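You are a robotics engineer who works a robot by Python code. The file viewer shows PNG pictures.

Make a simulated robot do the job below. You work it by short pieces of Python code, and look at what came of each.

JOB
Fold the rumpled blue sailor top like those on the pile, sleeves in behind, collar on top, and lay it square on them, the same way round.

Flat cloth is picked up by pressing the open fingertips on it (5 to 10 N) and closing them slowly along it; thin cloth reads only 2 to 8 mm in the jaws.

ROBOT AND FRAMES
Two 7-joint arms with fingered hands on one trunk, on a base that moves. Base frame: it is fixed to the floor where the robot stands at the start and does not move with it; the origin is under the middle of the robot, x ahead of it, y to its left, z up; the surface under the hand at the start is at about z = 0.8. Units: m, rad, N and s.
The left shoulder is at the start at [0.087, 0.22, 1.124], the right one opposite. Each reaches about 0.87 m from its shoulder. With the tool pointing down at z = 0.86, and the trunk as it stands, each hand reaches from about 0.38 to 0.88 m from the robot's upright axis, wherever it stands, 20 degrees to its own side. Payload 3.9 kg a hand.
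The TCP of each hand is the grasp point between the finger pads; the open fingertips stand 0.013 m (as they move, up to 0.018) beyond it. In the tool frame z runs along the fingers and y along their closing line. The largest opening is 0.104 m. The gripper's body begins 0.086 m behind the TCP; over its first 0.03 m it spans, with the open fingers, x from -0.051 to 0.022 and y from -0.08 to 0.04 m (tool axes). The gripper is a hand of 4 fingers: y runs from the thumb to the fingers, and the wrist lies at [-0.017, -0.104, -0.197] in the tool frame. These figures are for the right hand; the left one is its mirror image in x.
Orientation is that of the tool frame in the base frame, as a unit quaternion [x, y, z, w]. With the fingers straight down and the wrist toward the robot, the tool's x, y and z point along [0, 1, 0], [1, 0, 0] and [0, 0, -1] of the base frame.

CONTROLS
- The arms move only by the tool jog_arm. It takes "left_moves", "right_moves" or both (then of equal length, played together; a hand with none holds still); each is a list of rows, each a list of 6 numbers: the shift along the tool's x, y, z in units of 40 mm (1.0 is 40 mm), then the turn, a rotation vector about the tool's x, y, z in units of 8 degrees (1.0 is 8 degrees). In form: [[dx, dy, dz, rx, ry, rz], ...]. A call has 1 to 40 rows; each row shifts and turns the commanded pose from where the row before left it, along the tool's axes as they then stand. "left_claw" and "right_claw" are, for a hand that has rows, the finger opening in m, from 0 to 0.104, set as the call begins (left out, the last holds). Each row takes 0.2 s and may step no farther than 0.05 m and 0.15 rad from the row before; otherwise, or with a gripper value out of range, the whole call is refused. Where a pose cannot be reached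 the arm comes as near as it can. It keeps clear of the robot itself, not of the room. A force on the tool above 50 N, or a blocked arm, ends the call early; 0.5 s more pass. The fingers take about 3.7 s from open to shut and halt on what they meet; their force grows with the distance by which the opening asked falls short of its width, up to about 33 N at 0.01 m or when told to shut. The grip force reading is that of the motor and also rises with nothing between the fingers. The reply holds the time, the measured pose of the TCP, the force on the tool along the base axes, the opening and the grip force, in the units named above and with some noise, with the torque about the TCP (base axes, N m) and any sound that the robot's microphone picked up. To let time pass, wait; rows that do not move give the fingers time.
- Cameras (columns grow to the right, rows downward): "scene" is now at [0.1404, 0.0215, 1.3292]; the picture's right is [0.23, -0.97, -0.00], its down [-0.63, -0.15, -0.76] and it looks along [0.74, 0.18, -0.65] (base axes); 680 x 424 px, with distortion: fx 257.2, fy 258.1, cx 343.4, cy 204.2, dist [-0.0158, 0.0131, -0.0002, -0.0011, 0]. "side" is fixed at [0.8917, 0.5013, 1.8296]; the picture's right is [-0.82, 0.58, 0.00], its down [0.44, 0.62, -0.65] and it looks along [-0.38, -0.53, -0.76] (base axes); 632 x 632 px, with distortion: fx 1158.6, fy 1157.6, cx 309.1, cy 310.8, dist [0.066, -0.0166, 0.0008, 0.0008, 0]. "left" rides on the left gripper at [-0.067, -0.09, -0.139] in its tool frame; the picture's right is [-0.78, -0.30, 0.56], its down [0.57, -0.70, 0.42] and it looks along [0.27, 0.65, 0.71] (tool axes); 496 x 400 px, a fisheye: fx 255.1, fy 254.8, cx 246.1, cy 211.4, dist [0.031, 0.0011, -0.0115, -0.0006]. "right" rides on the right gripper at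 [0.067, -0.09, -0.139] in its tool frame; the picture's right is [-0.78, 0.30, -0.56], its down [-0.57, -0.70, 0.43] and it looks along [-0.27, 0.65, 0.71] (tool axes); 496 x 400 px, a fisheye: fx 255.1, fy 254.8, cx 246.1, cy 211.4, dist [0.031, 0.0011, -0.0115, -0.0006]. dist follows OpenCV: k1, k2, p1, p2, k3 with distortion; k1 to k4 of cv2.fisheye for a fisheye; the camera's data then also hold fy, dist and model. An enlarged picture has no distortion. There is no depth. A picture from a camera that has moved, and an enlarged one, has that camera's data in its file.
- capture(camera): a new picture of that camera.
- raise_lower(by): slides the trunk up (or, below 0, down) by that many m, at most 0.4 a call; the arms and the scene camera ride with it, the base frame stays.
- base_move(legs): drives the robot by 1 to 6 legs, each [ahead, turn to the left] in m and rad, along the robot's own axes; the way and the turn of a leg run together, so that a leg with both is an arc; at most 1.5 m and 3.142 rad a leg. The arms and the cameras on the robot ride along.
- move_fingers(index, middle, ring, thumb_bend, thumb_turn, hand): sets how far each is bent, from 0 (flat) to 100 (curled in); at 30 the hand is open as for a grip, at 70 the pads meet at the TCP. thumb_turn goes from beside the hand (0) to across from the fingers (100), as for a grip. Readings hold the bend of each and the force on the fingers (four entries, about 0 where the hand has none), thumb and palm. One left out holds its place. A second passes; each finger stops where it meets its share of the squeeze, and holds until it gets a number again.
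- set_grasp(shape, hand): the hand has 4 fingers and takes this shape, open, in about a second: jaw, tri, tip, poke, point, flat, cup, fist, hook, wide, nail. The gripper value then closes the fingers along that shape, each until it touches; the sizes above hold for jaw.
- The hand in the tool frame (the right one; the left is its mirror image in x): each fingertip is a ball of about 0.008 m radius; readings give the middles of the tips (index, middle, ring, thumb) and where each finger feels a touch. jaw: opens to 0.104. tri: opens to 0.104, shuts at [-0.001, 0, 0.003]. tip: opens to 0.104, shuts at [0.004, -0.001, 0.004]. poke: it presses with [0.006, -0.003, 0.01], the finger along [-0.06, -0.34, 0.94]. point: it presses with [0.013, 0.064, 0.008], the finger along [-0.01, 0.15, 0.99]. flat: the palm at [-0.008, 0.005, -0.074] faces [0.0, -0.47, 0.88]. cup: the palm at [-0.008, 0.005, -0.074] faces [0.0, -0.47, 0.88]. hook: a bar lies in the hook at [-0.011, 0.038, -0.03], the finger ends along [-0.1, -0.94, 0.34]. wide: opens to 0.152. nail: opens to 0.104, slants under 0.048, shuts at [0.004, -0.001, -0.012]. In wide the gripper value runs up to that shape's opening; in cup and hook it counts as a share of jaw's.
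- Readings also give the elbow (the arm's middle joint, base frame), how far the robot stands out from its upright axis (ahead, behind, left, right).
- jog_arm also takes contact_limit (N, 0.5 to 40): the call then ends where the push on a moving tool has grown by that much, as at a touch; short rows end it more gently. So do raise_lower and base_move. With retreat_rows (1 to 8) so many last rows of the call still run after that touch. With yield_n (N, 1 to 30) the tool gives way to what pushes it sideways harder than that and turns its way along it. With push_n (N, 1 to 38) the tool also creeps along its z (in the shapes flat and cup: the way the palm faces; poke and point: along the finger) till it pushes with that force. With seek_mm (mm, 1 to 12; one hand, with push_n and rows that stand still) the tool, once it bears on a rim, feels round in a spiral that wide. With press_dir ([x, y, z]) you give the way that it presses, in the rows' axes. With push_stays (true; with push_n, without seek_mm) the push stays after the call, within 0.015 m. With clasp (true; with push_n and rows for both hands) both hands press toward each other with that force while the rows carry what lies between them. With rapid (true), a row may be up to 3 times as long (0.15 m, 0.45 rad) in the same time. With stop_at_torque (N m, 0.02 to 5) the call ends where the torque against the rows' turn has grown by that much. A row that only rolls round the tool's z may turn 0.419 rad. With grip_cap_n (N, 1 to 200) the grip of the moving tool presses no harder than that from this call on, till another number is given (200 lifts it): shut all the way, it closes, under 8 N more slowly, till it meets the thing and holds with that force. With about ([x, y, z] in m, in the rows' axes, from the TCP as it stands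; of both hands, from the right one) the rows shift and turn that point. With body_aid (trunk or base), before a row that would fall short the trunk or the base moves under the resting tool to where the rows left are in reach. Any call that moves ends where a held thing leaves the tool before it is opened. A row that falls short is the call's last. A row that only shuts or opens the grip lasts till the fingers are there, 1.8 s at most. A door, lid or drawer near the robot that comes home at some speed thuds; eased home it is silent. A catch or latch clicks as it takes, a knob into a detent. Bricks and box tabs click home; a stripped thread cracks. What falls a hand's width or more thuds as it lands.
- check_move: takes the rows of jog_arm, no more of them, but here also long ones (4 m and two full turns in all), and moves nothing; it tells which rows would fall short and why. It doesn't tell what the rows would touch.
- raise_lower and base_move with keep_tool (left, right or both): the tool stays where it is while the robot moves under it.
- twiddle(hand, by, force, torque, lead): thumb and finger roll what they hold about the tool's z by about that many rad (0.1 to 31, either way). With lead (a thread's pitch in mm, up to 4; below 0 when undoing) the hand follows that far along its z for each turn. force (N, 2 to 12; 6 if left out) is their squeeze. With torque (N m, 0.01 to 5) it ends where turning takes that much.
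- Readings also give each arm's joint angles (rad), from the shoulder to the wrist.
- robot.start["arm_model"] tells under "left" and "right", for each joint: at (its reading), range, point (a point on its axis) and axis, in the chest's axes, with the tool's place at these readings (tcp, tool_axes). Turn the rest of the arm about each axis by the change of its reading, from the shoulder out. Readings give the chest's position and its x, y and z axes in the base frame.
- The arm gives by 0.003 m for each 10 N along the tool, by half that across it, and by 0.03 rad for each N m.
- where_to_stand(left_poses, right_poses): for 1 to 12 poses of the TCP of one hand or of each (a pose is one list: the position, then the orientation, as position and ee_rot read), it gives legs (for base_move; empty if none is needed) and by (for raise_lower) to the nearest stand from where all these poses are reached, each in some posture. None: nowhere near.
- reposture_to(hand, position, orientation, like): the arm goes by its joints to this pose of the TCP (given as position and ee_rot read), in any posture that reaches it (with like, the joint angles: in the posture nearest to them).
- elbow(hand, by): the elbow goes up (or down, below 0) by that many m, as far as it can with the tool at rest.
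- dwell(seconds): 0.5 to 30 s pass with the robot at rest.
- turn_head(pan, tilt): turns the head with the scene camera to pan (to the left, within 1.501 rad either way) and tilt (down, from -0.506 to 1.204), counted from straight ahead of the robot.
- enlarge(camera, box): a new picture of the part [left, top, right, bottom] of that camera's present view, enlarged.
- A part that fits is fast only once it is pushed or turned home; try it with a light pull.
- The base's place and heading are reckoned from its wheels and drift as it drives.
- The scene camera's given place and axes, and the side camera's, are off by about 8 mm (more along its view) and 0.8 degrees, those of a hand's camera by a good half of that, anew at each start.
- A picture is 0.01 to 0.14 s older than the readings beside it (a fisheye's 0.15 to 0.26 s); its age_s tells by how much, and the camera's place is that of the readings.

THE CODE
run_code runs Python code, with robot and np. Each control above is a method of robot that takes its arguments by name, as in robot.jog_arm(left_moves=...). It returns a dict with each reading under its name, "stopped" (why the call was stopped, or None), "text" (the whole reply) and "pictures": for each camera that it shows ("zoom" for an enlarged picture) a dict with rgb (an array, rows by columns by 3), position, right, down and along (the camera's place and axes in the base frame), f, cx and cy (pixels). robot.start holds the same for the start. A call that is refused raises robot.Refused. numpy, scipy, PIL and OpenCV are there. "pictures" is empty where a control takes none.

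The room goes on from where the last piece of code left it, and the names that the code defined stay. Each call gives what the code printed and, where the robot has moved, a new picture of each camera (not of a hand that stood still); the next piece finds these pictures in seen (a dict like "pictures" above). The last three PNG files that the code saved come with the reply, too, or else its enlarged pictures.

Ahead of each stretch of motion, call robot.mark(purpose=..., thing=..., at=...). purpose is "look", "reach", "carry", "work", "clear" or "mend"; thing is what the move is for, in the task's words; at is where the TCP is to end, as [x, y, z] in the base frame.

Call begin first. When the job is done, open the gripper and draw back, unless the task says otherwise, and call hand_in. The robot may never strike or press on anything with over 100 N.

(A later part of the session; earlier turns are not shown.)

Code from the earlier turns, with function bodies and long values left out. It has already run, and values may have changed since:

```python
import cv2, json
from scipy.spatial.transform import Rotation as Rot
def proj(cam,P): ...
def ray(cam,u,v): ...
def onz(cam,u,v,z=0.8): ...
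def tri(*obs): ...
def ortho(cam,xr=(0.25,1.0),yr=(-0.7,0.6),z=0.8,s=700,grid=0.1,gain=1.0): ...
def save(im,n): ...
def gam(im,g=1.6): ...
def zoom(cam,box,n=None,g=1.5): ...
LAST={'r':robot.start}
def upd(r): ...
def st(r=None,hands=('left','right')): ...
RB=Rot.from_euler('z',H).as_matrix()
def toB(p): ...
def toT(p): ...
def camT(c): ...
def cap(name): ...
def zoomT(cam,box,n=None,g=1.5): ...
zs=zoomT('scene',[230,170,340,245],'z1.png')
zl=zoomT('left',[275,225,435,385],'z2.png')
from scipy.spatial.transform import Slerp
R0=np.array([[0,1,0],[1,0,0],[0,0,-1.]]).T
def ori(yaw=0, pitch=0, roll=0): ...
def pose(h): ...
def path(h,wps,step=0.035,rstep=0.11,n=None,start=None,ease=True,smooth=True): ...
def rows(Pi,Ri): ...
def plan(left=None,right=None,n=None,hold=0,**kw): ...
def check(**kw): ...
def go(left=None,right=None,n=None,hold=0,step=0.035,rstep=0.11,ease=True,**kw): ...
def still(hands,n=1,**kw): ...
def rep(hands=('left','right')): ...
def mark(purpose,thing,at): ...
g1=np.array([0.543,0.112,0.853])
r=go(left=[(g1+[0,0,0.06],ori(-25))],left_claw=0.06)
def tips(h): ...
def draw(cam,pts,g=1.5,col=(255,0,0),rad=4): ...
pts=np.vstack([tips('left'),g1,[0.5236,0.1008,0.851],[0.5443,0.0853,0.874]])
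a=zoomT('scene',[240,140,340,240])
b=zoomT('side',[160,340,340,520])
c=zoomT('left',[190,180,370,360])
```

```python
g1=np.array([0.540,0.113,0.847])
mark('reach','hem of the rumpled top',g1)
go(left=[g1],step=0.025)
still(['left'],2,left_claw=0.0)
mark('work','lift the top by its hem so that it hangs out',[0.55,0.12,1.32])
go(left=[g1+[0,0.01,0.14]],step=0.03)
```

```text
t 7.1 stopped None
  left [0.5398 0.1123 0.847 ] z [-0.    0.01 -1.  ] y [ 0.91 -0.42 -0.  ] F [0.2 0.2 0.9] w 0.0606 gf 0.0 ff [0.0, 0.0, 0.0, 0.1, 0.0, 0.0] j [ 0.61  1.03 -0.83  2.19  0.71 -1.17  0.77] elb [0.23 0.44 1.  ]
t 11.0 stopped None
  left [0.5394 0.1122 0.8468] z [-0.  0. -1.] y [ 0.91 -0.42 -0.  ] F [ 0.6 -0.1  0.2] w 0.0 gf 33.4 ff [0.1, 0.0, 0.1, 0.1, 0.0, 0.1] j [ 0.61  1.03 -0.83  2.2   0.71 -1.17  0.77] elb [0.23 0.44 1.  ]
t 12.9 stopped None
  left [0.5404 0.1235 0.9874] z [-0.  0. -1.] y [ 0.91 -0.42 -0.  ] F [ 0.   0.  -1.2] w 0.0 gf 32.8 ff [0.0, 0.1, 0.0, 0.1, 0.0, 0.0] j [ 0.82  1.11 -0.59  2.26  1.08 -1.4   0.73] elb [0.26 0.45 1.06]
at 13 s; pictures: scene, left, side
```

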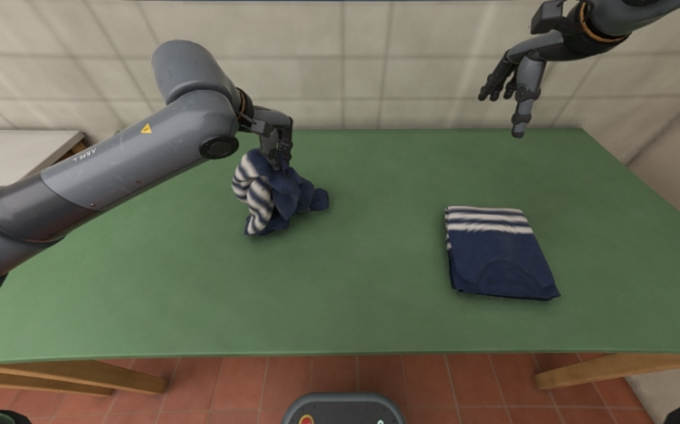

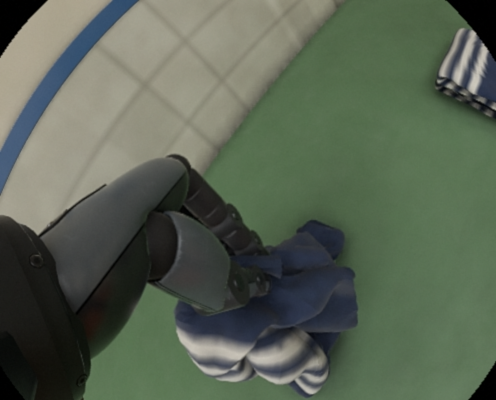

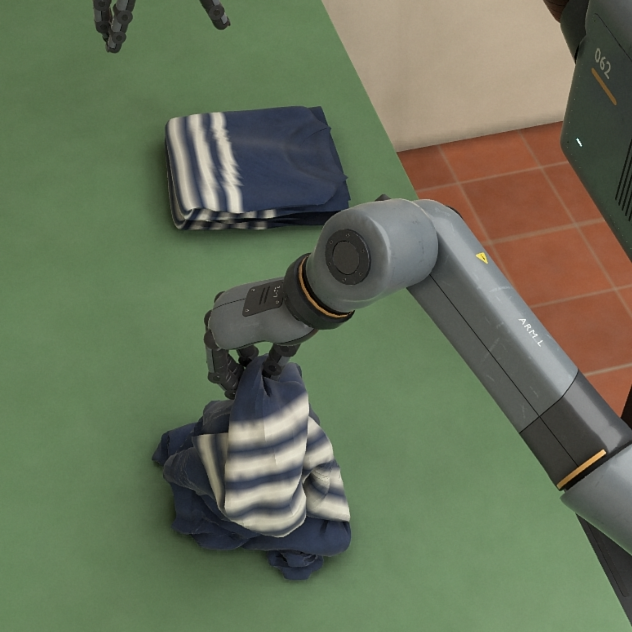

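```python
rep()
a=zoomT('scene',[215,110,350,250],'z1.png')
b=zoomT('side',[130,340,380,590],'z2.png')
c=zoomT('left',[170,200,370,400],'z3.png')
_=check(left=[([0.56,0.12,1.15],ori(-30,15)),([0.58,0.10,1.38],ori(-40,40))])
```

```text
t 12.9 stopped None
  left [0.5404 0.1235 0.9874] z [-0.  0. -1.] y [ 0.91 -0.42 -0.  ] F [ 0.   0.  -1.2] w 0.0 gf 32.8 ff [0.0, 0.1, 0.0, 0.1, 0.0, 0.0] j [ 0.82  1.11 -0.59  2.26  1.08 -1.4   0.73] elb [0.26 0.45 1.06]
  right [ 0.5404 -0.2732  1.0995] z [ 0. -0. -1.] y [1. 0. 0.] F [ 0.1 -0.2 -0.1] w 0.1037 gf 0.1 ff [0.0, 0.0, 0.0, 0.0, 0.0, 0.0] j [ 1.    1.56 -0.48  1.82 -1.67  1.43 -2.61] elb [ 0.19 -0.49  1.17]
every row is in reach
left fingertips at the last pose, as now bent (base frame): [[0.573, -0.119, 1.378], [0.59, -0.113, 1.378], [0.604, -0.098, 1.38], [0.573, -0.104, 1.369]]
at 15 s; pictures: scene, side, z1.png, z2.png, z3.png
```

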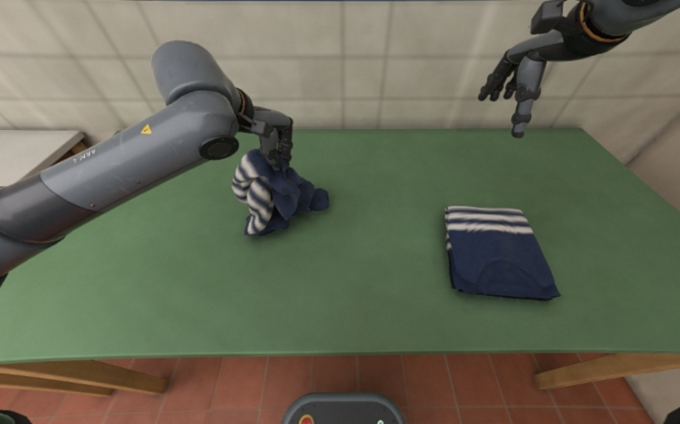

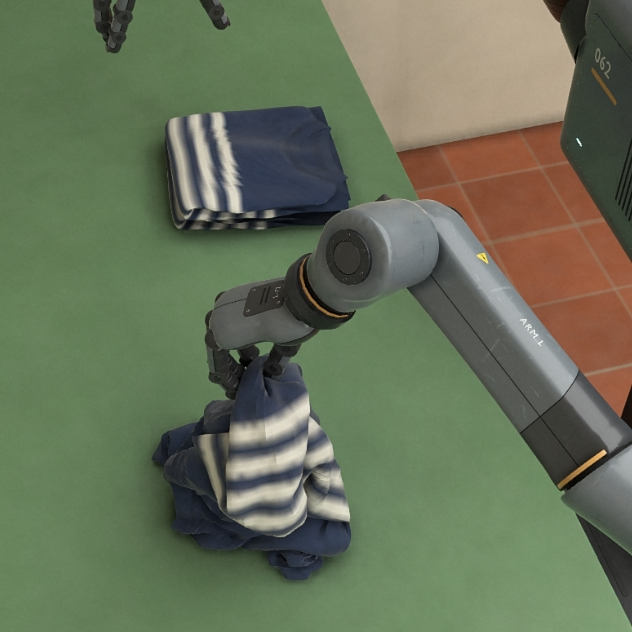

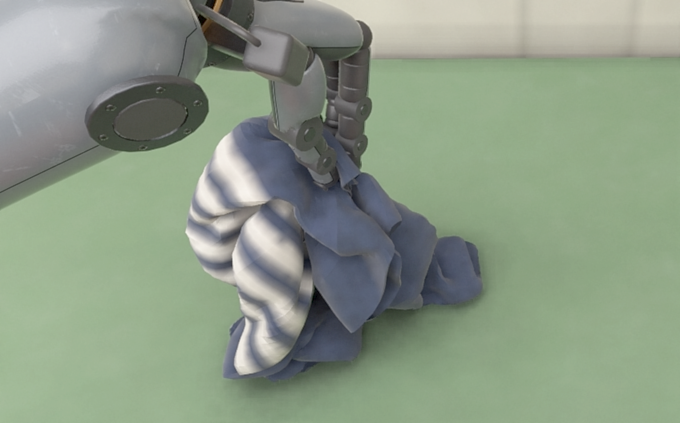

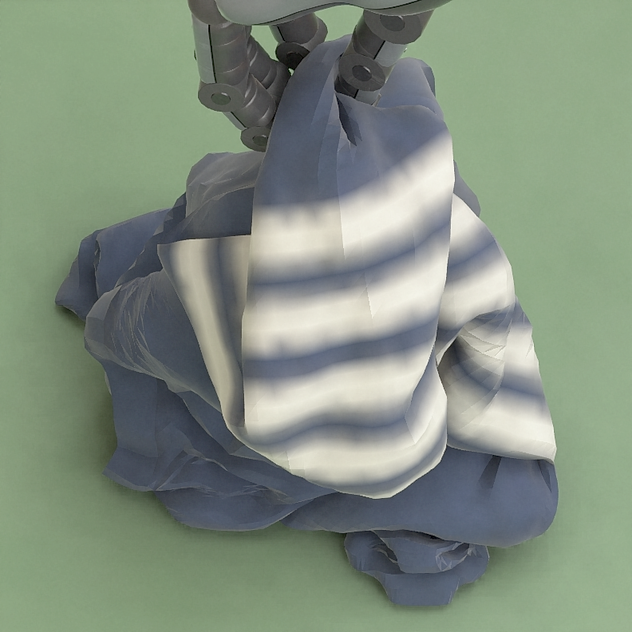

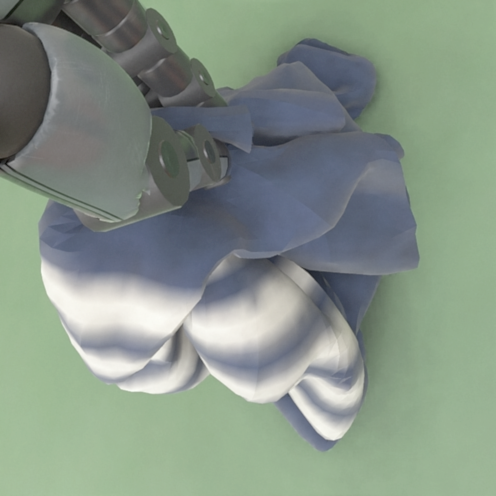

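```python
mark('work','lift the top by its hem so that it hangs out',[0.58,0.10,1.36])
go(left=[([0.56,0.12,1.15],ori(-30,10)),([0.58,0.10,1.36],ori(-40,25))],step=0.04)
mark('look','the hanging top',[0.58,0.10,1.36])
r=upd(robot.turn_head(pan=0.05,tilt=0.55))
```

```text
t 17.9 stopped None
  left [0.579  0.1001 1.3598] z [ 0.32 -0.27 -0.91] y [ 0.69 -0.58  0.42] F [-0.1 -0.1 -1.3] w 0.0 gf 33.0 ff [0.1, 0.1, 0.0, 0.1, 0.1, 0.0] j [ 1.52  0.96 -0.34  1.68  1.44 -1.5   0.35] elb [0.33 0.37 1.2 ]
at 19 s; pictures: scene, left, side
```

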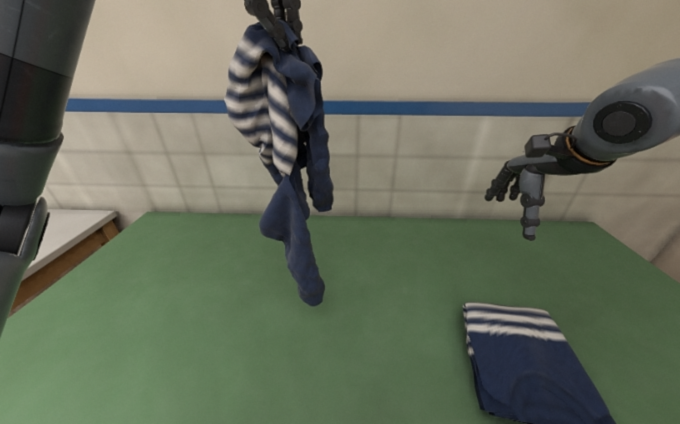

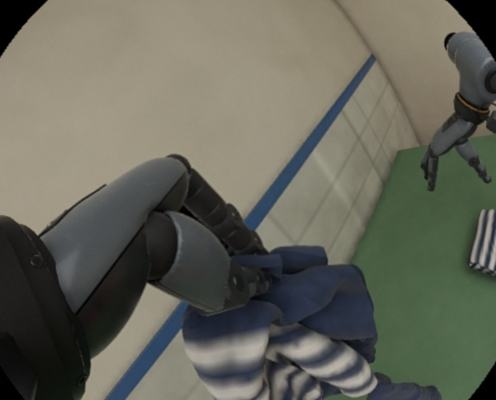

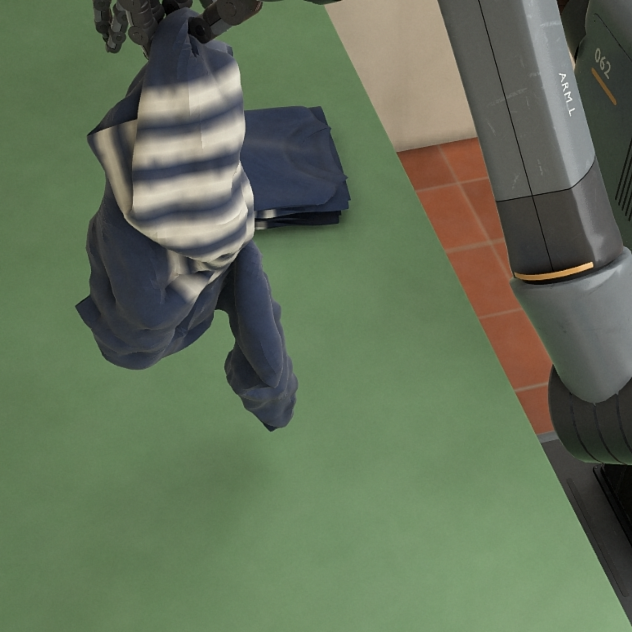

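```python
a=zoomT('scene',[170,0,390,165],'z1.png',g=1.8)
b=zoomT('side',[0,0,440,440],'z2.png',g=1.8)
rc=cap('right');save(gam(cv2.resize(rc['rgb'],None,fx=1.6,fy=1.6)),'z3.png')
```

```text
at 22 s; pictures: z1.png, z2.png, z3.png
```

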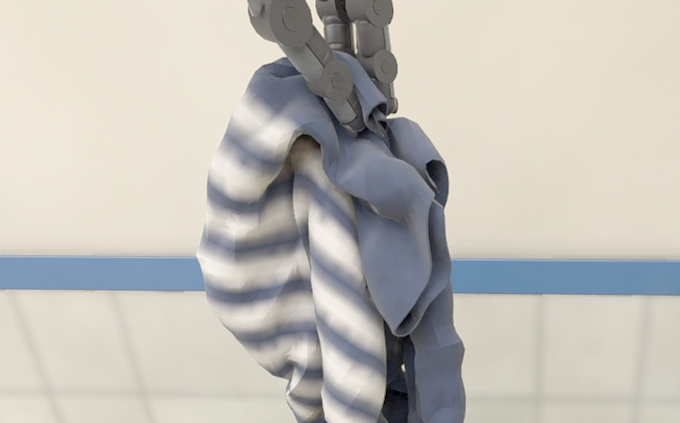

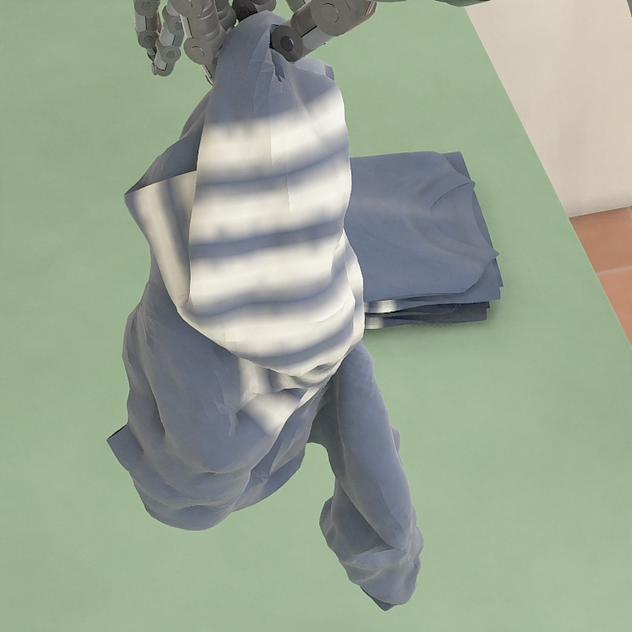

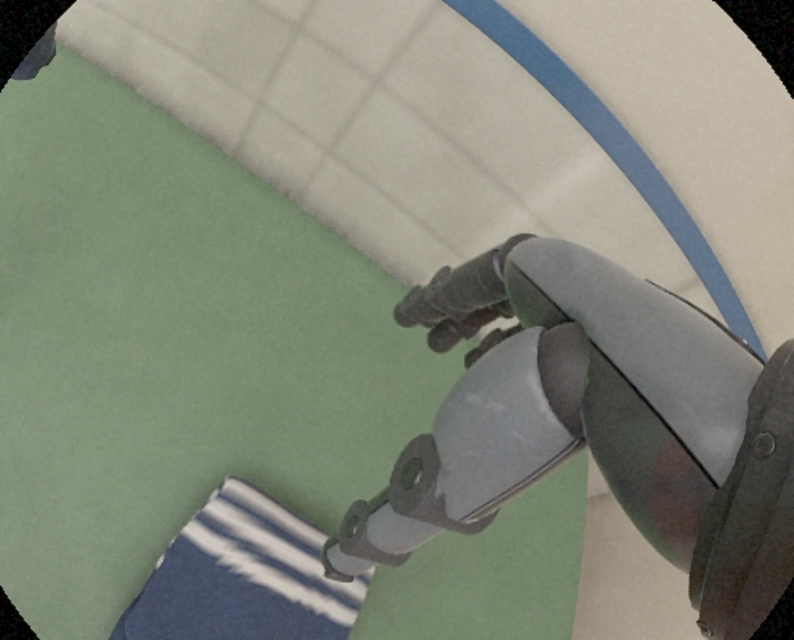

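```python
a2=zoomT('scene',[200,130,380,310],'z1.png',g=1.8)
b2=zoomT('side',[60,0,280,220],'z2.png',g=1.8)
c2=zoomT('left',[180,200,440,400],'z3.png',g=1.8)
```

```text
at 22 s; pictures: z1.png, z2.png, z3.png
```

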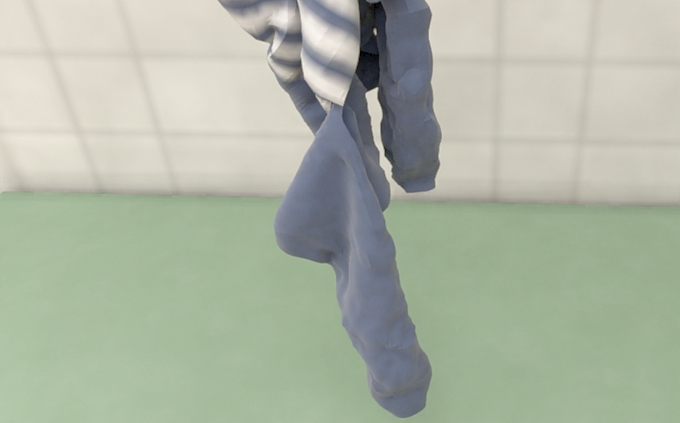

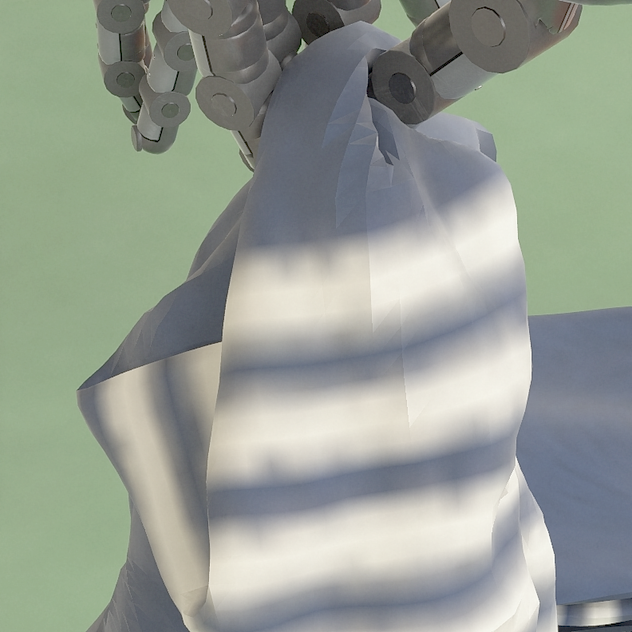

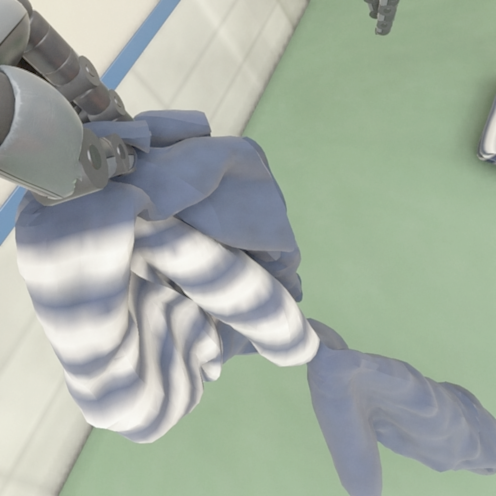

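```python
b3=zoomT('side',[65,215,245,395],'z1.png',g=2.2)
a3=zoomT('scene',[265,30,345,150],'z2.png',g=2.2)
c3=zoomT('left',[280,235,400,355],'z3.png',g=2.2)
print('cornerA',tri((a,400,335),(c2,298,254)))
print('armpit1',tri((a2,340,106),(c2,308,363)))
print('cuff1',tri((a2,405,417),(b,387,610)))
```

```text
cornerA (array([0.52781369, 0.08416925, 1.23644458]), [0.0026589227613830263, 0.002658922761383008])
armpit1 (array([0.54079256, 0.1206757 , 1.15599304]), [0.006973799458754251, 0.0069737994587543315])
cuff1 (array([0.521499  , 0.08581309, 0.83026626]), [0.006103458975921154, 0.006103458975921177])
at 22 s; pictures: z1.png, z2.png, z3.png
```

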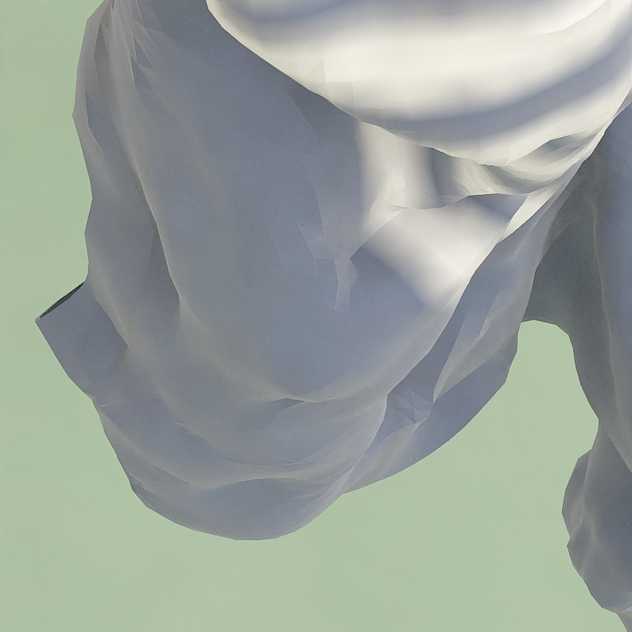

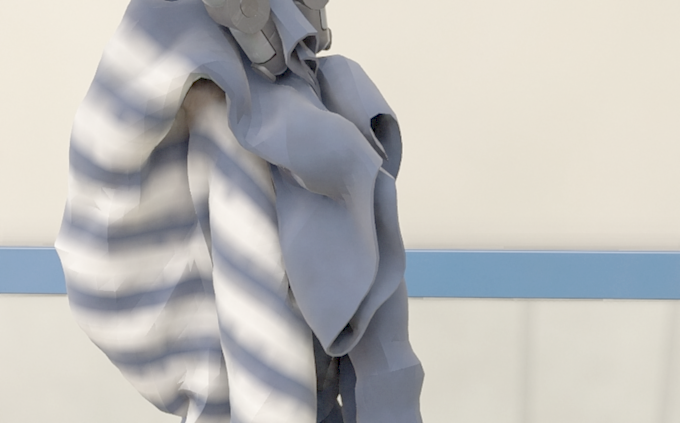

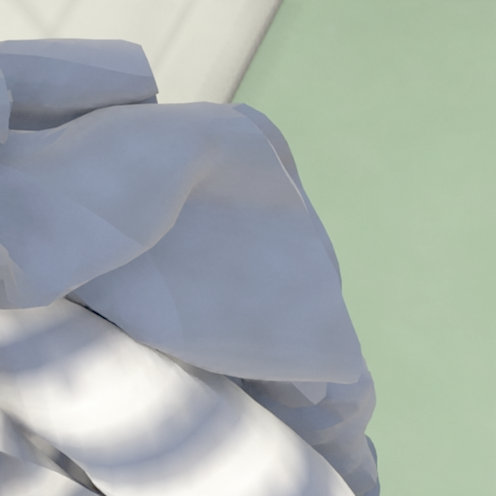

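```python
A=tri((a3,335,355),(c3,360,382));P1=tri((a3,380,165),(c3,240,105));P2=tri((a3,277,175),(c3,65,298))
print(A,P1,P2,sep='\n')
n=np.cross(P1[0]-A[0],P2[0]-A[0]);print('normal',n/np.linalg.norm(n))
print('pleat2',tri((a3,395,118),(c3,150,60)))
print('tube end',tri((a2,420,190),(b3,45,315)))
print('striped point',tri((a,197,257),(b,190,320)))
def frame(z,y):
    z=np.asarray(z,float);z=z/np.linalg.norm(z);y=np.asarray(y,float);y=y-z*(y@z);y/=np.linalg.norm(y)
    return np.stack([np.cross(y,z),y,z],1)
Rg=frame([0.1,1,0.15],[1,0,0])
gA=np.array([0.533,0.088,1.257])
_=check(right=[(gA-0.09*Rg[:,2],Rg),gA])
```

```text
(array([0.53012849, 0.0838968 , 1.23569108]), [0.002083207957188249, 0.0020832079571883213])
(array([0.53518813, 0.05973412, 1.30851601]), [0.0003385560124950445, 0.00033855601249529153])
(array([0.56067272, 0.10958603, 1.30100734]), [0.0034145142543010394, 0.0034145142543010763])
normal [-0.85596479  0.47002045  0.21541833]
pleat2 (array([0.55295845, 0.05734105, 1.32202362]), [0.0027853899538838696, 0.0027853899538836592])
tube end (array([0.67589372, 0.06437306, 1.01625626]), [0.018327307748715924, 0.0183273077487158])
striped point (array([0.62537619, 0.22834122, 1.27164839]), [0.013014104928485135, 0.013014104928485056])
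every row is in reach
right fingertips at the last pose, as now bent (base frame): [[0.583, -0.131, 1.269], [0.586, -0.128, 1.246], [0.585, -0.128, 1.222], [0.476, -0.079, 1.259]]
at 22 s; pictures: scene, side
```

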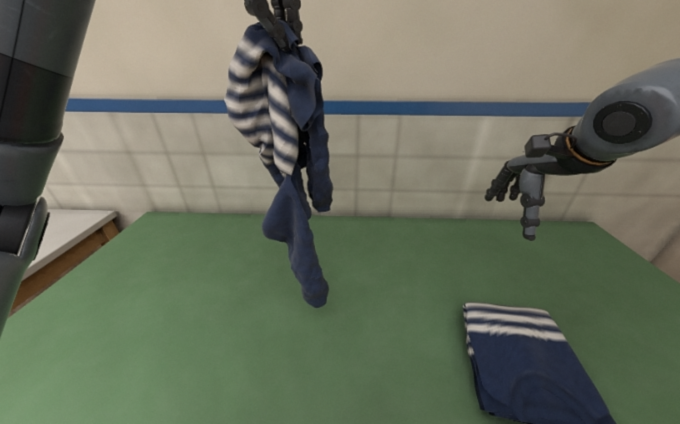

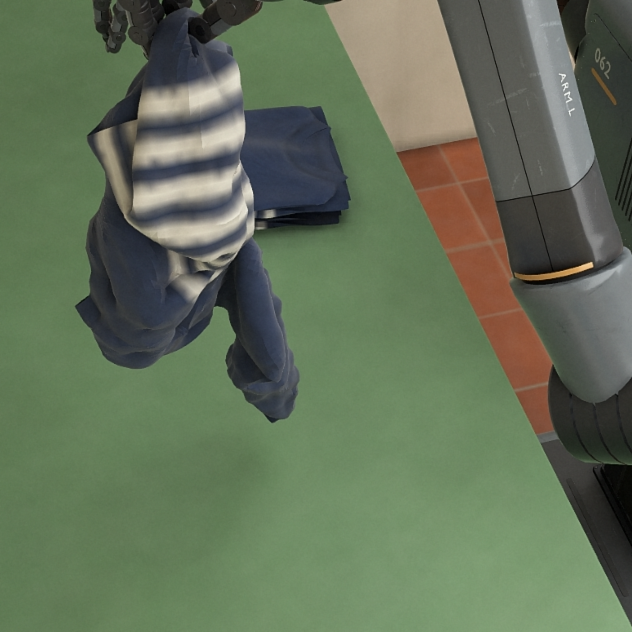

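```python
Rg=frame([0.42,0.9,0.1],[0.9,-0.42,-0.1])
gA=np.array([0.535,0.086,1.260])
mark('reach','hem corner of the top',gA)
go(right=[(gA-0.075*Rg[:,2],Rg)],step=0.04,rstep=0.13,right_claw=0.06)
rc=zoomT('right',[100,120,340,360]);save(draw(rc,np.vstack([A[0],P1[0],P2[0],gA]),g=1.8),'z1.png')
sc=zoomT('scene',[240,20,400,150]);save(draw(sc,np.vstack([A[0],P1[0],P2[0],gA,tips('right')]),g=1.8),'z2.png')
```

```text
t 25.7 stopped None
  right [0.5031 0.0185 1.2532] z [0.42 0.9  0.1 ] y [ 0.91 -0.41 -0.1 ] F [-0.8  0.2  0.1] w 0.0608 gf 0.0 ff [0.0, 0.0, 0.1, 0.1, 0.0, 0.0] j [ 1.04  1.07 -0.38  2.33 -2.51  1.06 -0.46] elb [ 0.29 -0.43  1.1 ]
at 26 s; pictures: scene, right, side, z1.png, z2.png
```

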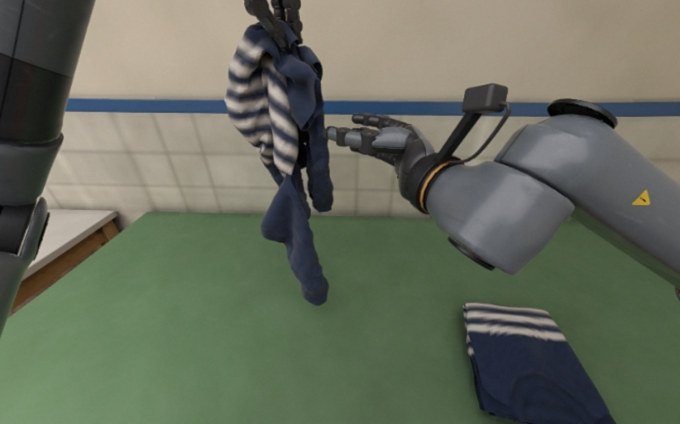

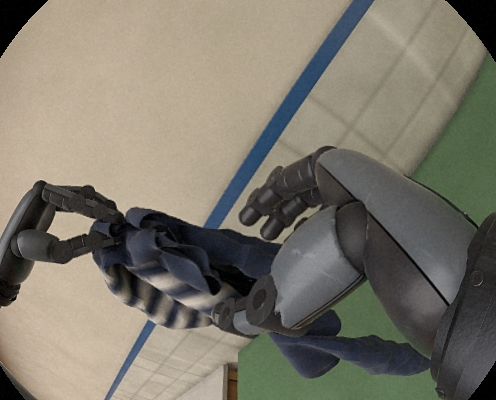

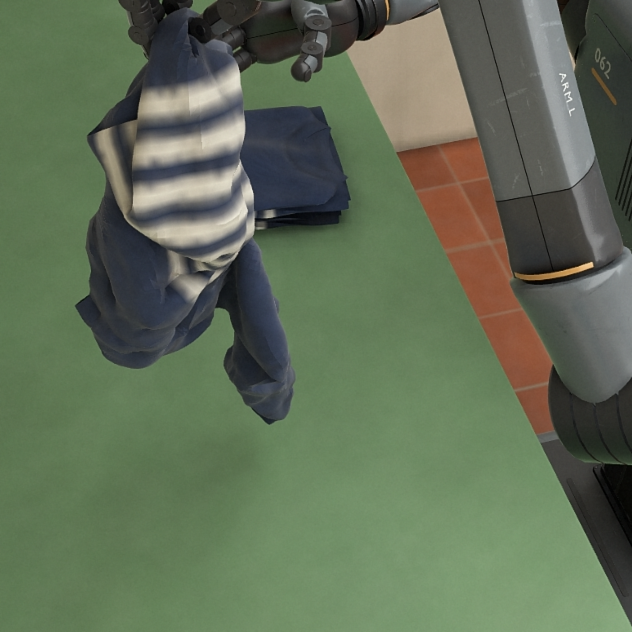

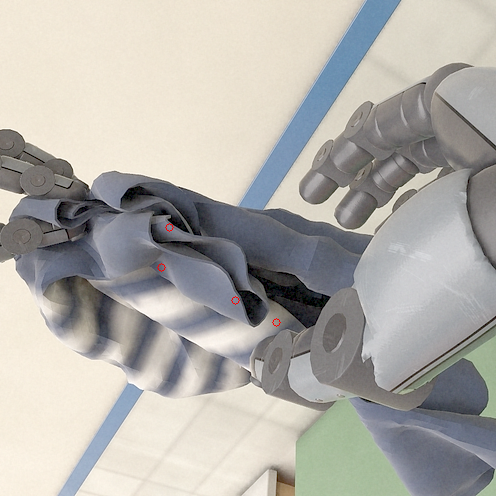

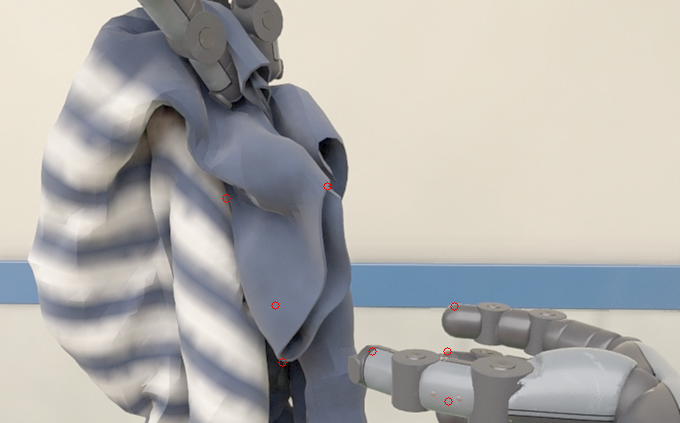

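```python
A2=tri((rc,258,326),(sc,285,361-16));print(A2)
E1=tri((rc,198,262),(sc,326,270-16));E2=tri((rc,243,265),(sc,350,285-16));print(E1,E2)
gA=A2[0]+np.array([0.008,0.003,0.022]);print(gA)
mark('reach','hem corner of the top',gA)
go(right=[gA],step=0.025)
rc=zoomT('right',[100,120,340,360]);save(draw(rc,np.vstack([gA]),g=1.8),'z1.png')
sc=zoomT('scene',[240,20,400,150]);save(draw(sc,np.vstack([gA,tips('right')]),g=1.8),'z2.png')
```

```text
(array([0.51833882, 0.07965334, 1.24711454]), [0.00038986949710724235, 0.00038986949710693785])
(array([0.52026803, 0.05946588, 1.28714859]), [0.0029416107516735375, 0.002941610751673359]) (array([0.51949014, 0.04921445, 1.27514335]), [0.003293662512323469, 0.0032936625123229923])
[0.52633882 0.08265334 1.26911454]
t 27.2 stopped None
  right [0.5262 0.083  1.2686] z [0.42 0.9  0.1 ] y [ 0.91 -0.41 -0.1 ] F [-0.7  0.1 -0.1] w 0.0608 gf 0.1 ff [0.0, 0.0, 0.1, 0.1, 0.0, 0.0] j [ 1.23  0.83 -0.55  2.17 -2.64  1.16 -0.47] elb [ 0.34 -0.37  1.11]
at 28 s; pictures: scene, right, side, z1.png, z2.png
```

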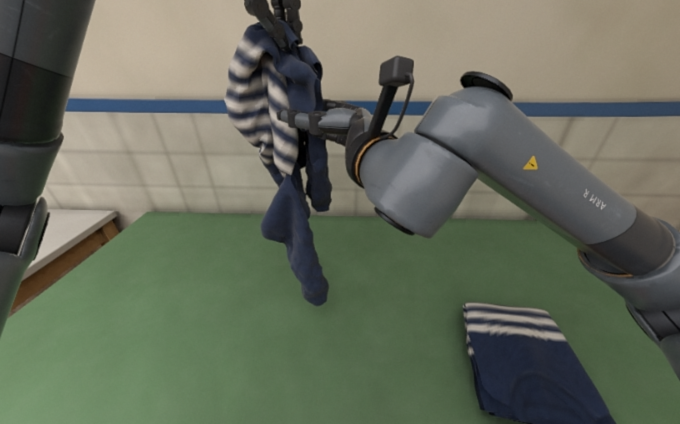

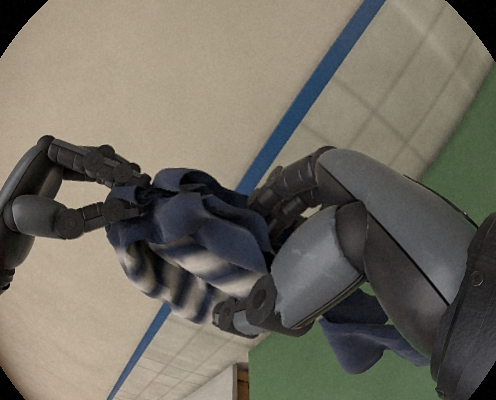

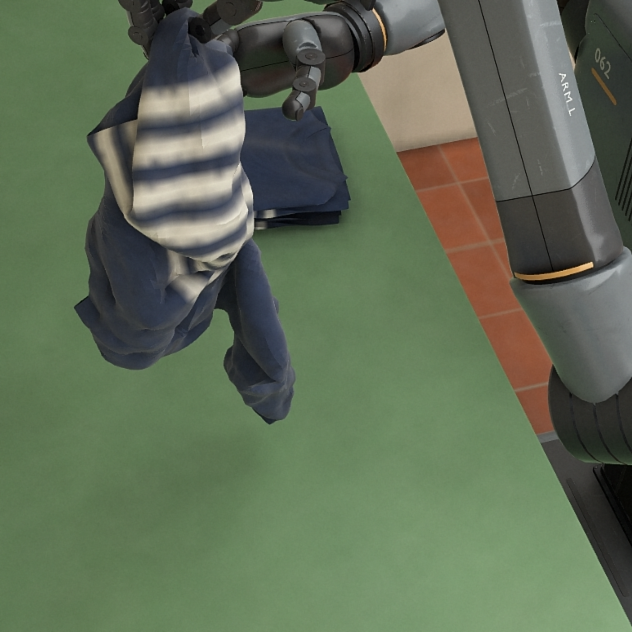

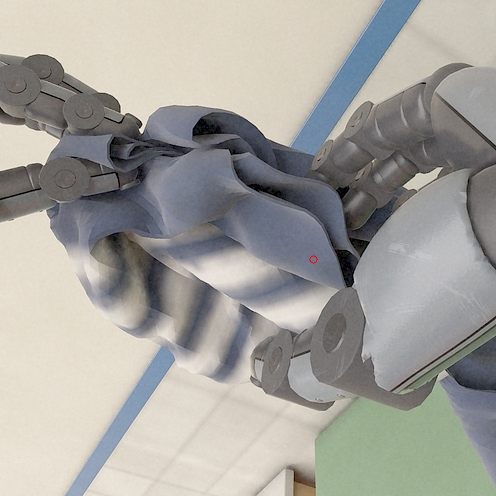

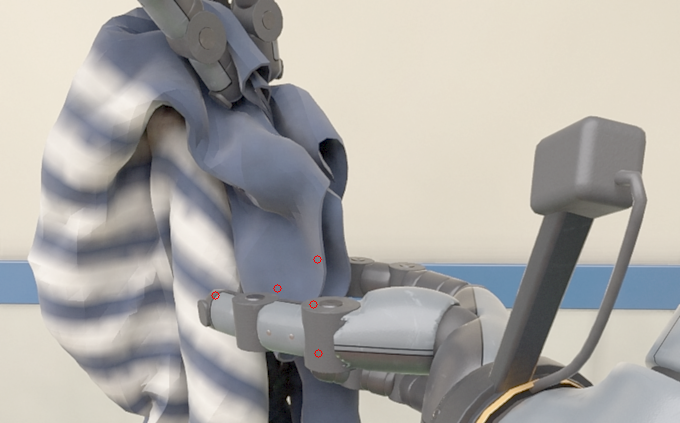

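```python
mark('reach','hem corner of the top',gA)
still(['right'],2,right_claw=0.0)
mark('work','raise the top so that it can hang from its hem corner',gA+[0,0,0.25])
r=upd(robot.raise_lower(by=0.25));rep()
rc=zoomT('right',[100,120,340,360],'z1.png',g=1.8)
sc=zoomT('scene',[240,20,400,150],'z2.png',g=1.8)
```

```text
t 30.9 stopped None
  right [0.5269 0.0823 1.2683] z [0.42 0.9  0.1 ] y [ 0.91 -0.41 -0.1 ] F [-0.5 -0.3  0.1] w 0.0 gf 33.5 ff [0.1, 0.0, 0.0, 0.1, 0.0, 0.1] j [ 1.23  0.83 -0.55  2.17 -2.64  1.15 -0.47] elb [ 0.34 -0.37  1.11]
t 34.5 stopped None
  left [0.5793 0.1006 1.6084] z [ 0.32 -0.27 -0.91] y [ 0.69 -0.58  0.42] F [-0.  -0.2 -1.5] w 0.0 gf 33.3 ff [0.0, 0.0, 0.0, 0.0, 0.0, 0.0] j [ 1.52  0.97 -0.35  1.68  1.44 -1.49  0.35] elb [0.33 0.38 1.45]
  right [0.5271 0.0829 1.5176] z [0.42 0.9  0.1 ] y [ 0.91 -0.41 -0.1 ] F [-0.5  0.2  0.2] w 0.0 gf 33.3 ff [0.1, 0.0, 0.0, 0.1, 0.1, 0.0] j [ 1.23  0.83 -0.55  2.17 -2.64  1.16 -0.47] elb [ 0.34 -0.37  1.36]
at 35 s; pictures: scene, right, left, side, z1.png, z2.png
```

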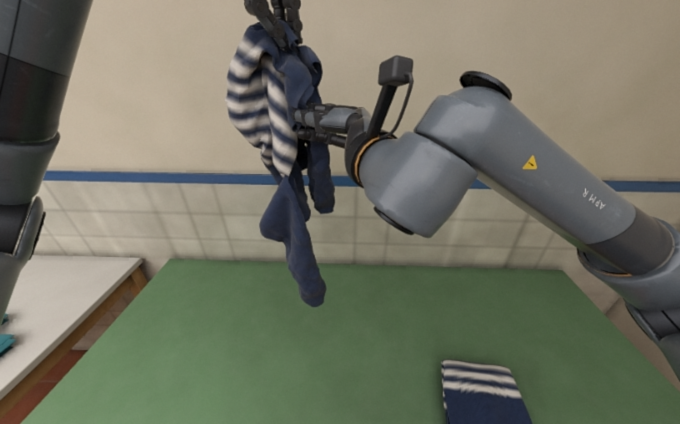

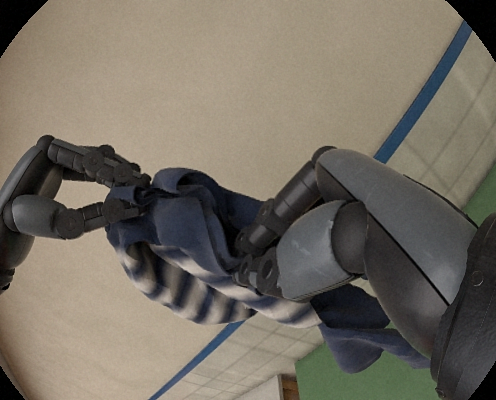

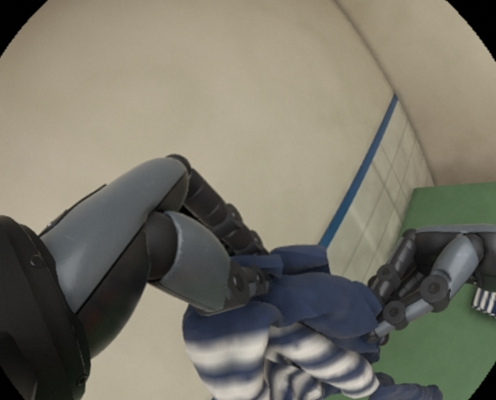

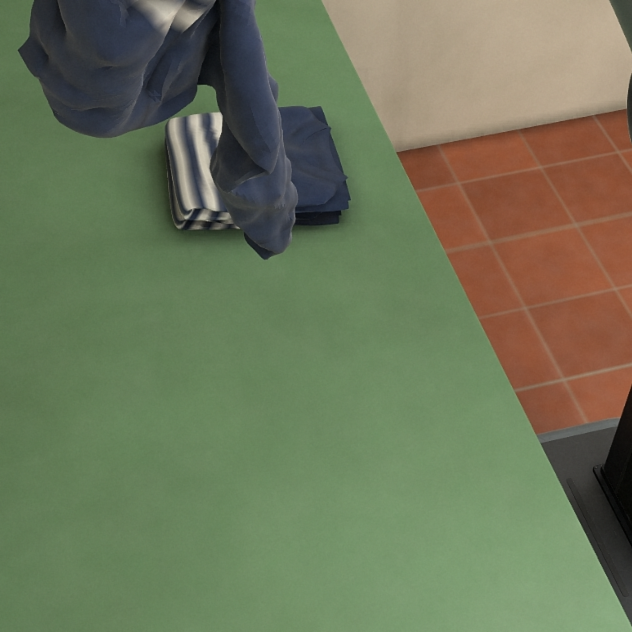

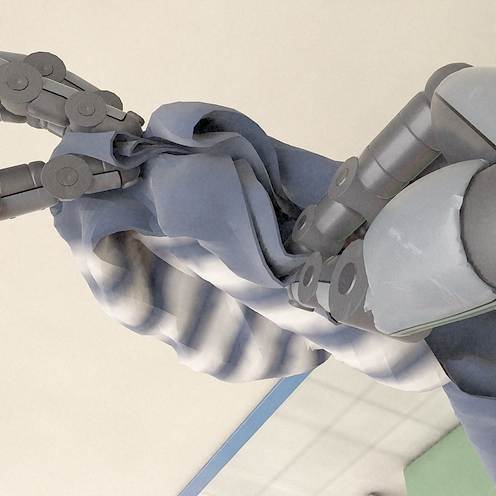

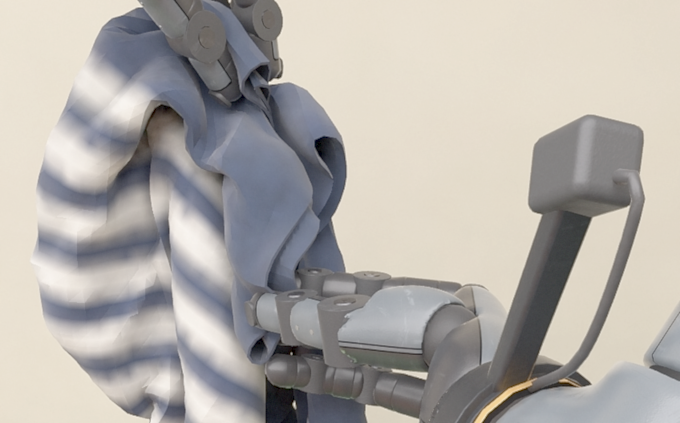

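```python
mark('clear','let go of the middle of the hem',[0.50,0.33,1.40])
pl,Rl=pose('left');pr,Rr=pose('right')
go(left=[pl],right=[(np.array([0.53,0.045,1.545]),frame([0.4,0.75,-0.5],[0.9,-0.42,0]))],n=8,left_claw=0.07)
RL=frame([0.45,-0.85,-0.25],[0.88,0.45,0])
go(left=[(pl+[-0.01,0.06,0.04],Rl),(np.array([0.50,0.33,1.42]),RL)],right=[(np.array([0.56,0.02,1.56]),ori(15,15))],step=0.04,rstep=0.12,hold=3)
```

```text
t 36.8 stopped None
  left [0.5786 0.1005 1.6092] z [ 0.32 -0.27 -0.91] y [ 0.69 -0.59  0.42] F [-0.1 -0.3  0. ] w 0.0699 gf 0.1 ff [0.1, 0.0, 0.1, 0.1, 0.1, 0.0] j [ 1.52  0.97 -0.35  1.68  1.44 -1.49  0.35] elb [0.33 0.38 1.45]
  right [0.5298 0.0448 1.5454] z [ 0.41  0.76 -0.5 ] y [ 0.89 -0.46  0.03] F [-0.6  0.1 -1.6] w 0.0 gf 32.7 ff [0.0, 0.0, 0.1, 0.1, 0.0, 0.0] j [ 1.58  0.94 -0.59  1.86 -2.08  1.46 -1.12] elb [ 0.33 -0.36  1.46]
t 40.9 stopped None
  left [0.5008 0.3296 1.4192] z [ 0.46 -0.85 -0.25] y [0.88 0.47 0.01] F [ 0.1 -0.5  0.4] w 0.0699 gf 0.1 ff [0.0, 0.0, 0.1, 0.0, 0.1, 0.0] j [ 0.07  0.73  0.69  2.38  1.31 -1.24  1.37] elb [0.12 0.43 1.16]
  right [0.5602 0.0204 1.5598] z [ 0.25  0.07 -0.97] y [0.93 0.25 0.26] F [-0.1  0.4 -1.5] w 0.0 gf 33.6 ff [0.0, 0.0, 0.0, 0.0, 0.0, 0.1] j [ 1.91  0.8  -0.79  1.33 -1.88  1.6  -2.48] elb [ 0.33 -0.3   1.53]
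at 41 s; pictures: scene, right, left, side
```

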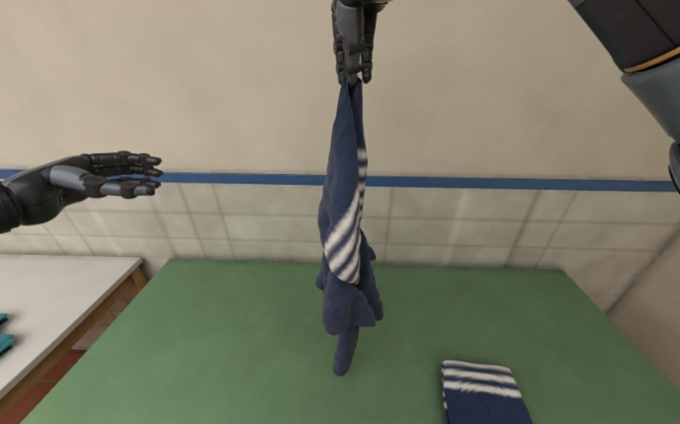

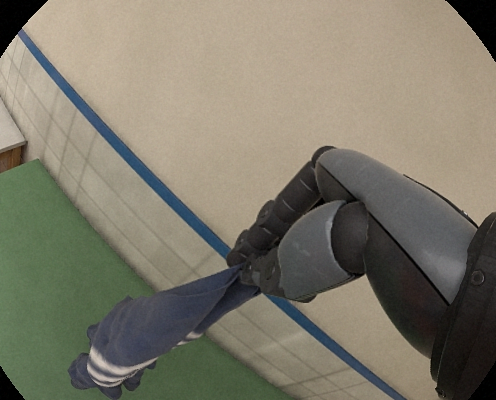

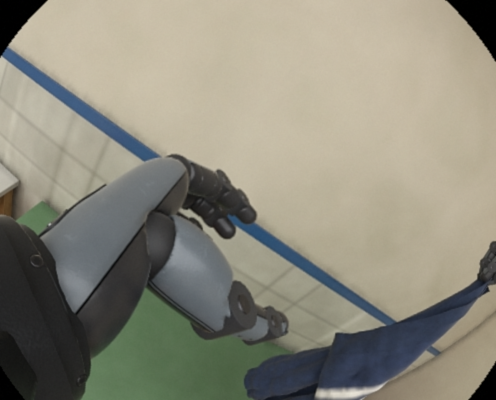

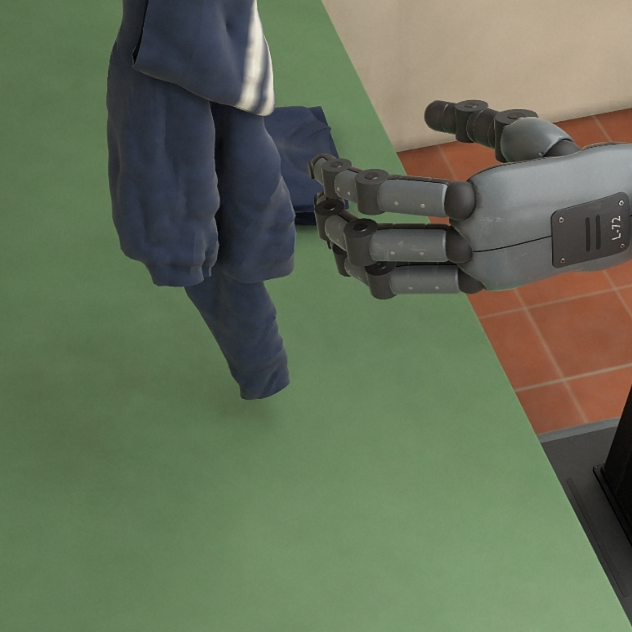

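```python
a=zoomT('scene',[230,140,470,390],'z1.png',g=2.0)
b=zoomT('side',[60,0,360,300],'z2.png',g=2.0)
c=zoomT('left',[230,250,430,400],'z3.png',g=2.0)
```

```text
at 44 s; pictures: z1.png, z2.png, z3.png
```

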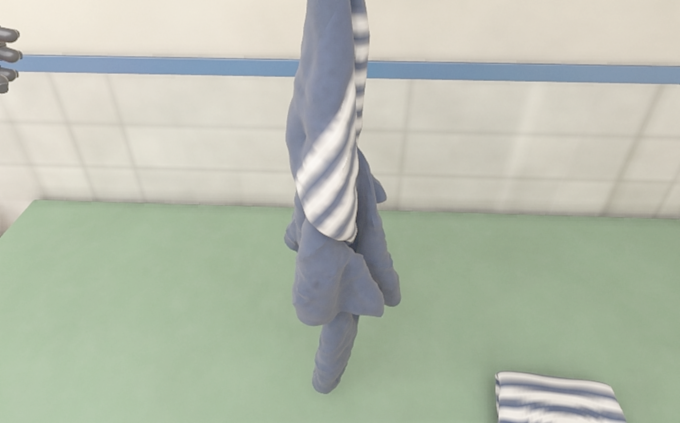

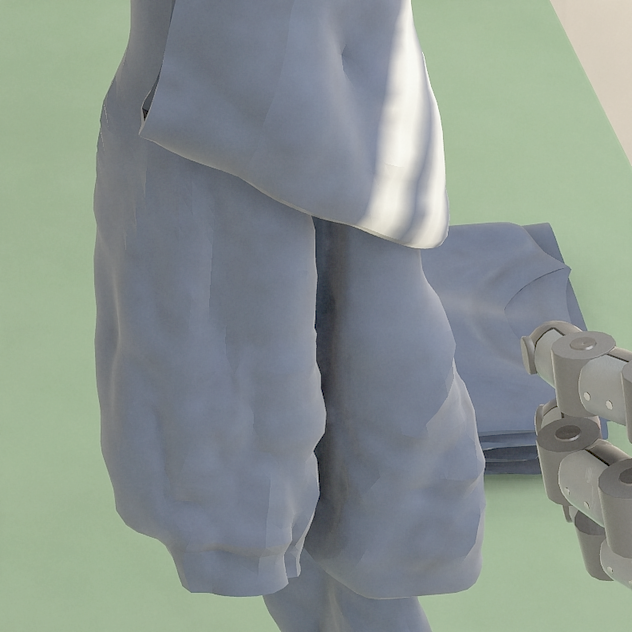

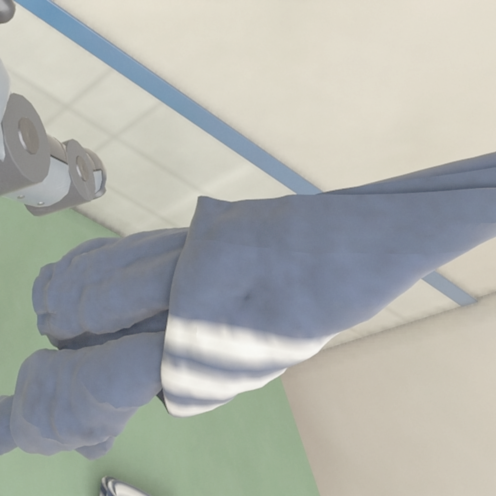

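```python
B=tri((b,140,135),(c,198,197));B1=tri((b,362,226),(c,168,315));B2=tri((b,432,247),(c,178,415))
print(B,B1,B2,sep='\n');print(proj(a,[B[0],B1[0],B2[0]]))
print('cuff near A',tri((a,393,304),(b,235,590),(c,37,300)))
print('shoulder',tri((a,310,322),(b,400,595)))
sd=cap('side');print('low cuff',tri((a,326,392),(sd,265,398)))
_=check(right=[(np.array([0.56,0.02,1.60]),ori(80,15))])
```

```text
(array([0.60915731, 0.07017995, 1.30770584]), [0.008958617514127146, 0.00895861751412711])
(array([0.53343742, 0.07017209, 1.25091117]), [0.00851766656930444, 0.008517666569304479])
(array([0.49601003, 0.01601892, 1.19490213]), [0.012677661996588107, 0.012677661996588081])
[[293.20508197 108.29399643]
 [287.73161335 183.53790879]
 [332.51254098 243.51126242]]
cuff near A (array([ 0.62110131, -0.05698296,  0.92984309]), [0.030297750082906673, 0.034157601308753074, 0.051129046193638436])
shoulder (array([0.52052086, 0.04709298, 1.00405261]), [0.0020293384795912507, 0.0020293384795913782])
low cuff (array([0.51570392, 0.03001503, 0.8023671 ]), [0.00702794226032651, 0.007027942260326356])
right hand would fall short: row 6, 7, 8, 9, 10, 11 (row 6: joint 7 at its end (1 is at the shoulder); short by 0.004 m and 0.105 rad; another posture of the arm reaches the last pose; with body_aid the robot looks for a place from which the rows are in reach)
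right fingertips at the last pose, as now bent (base frame): [[0.524, -0.176, 1.598], [0.544, -0.177, 1.598], [0.555, -0.194, 1.601], [0.532, -0.185, 1.598]]
at 44 s; pictures: scene, side
```

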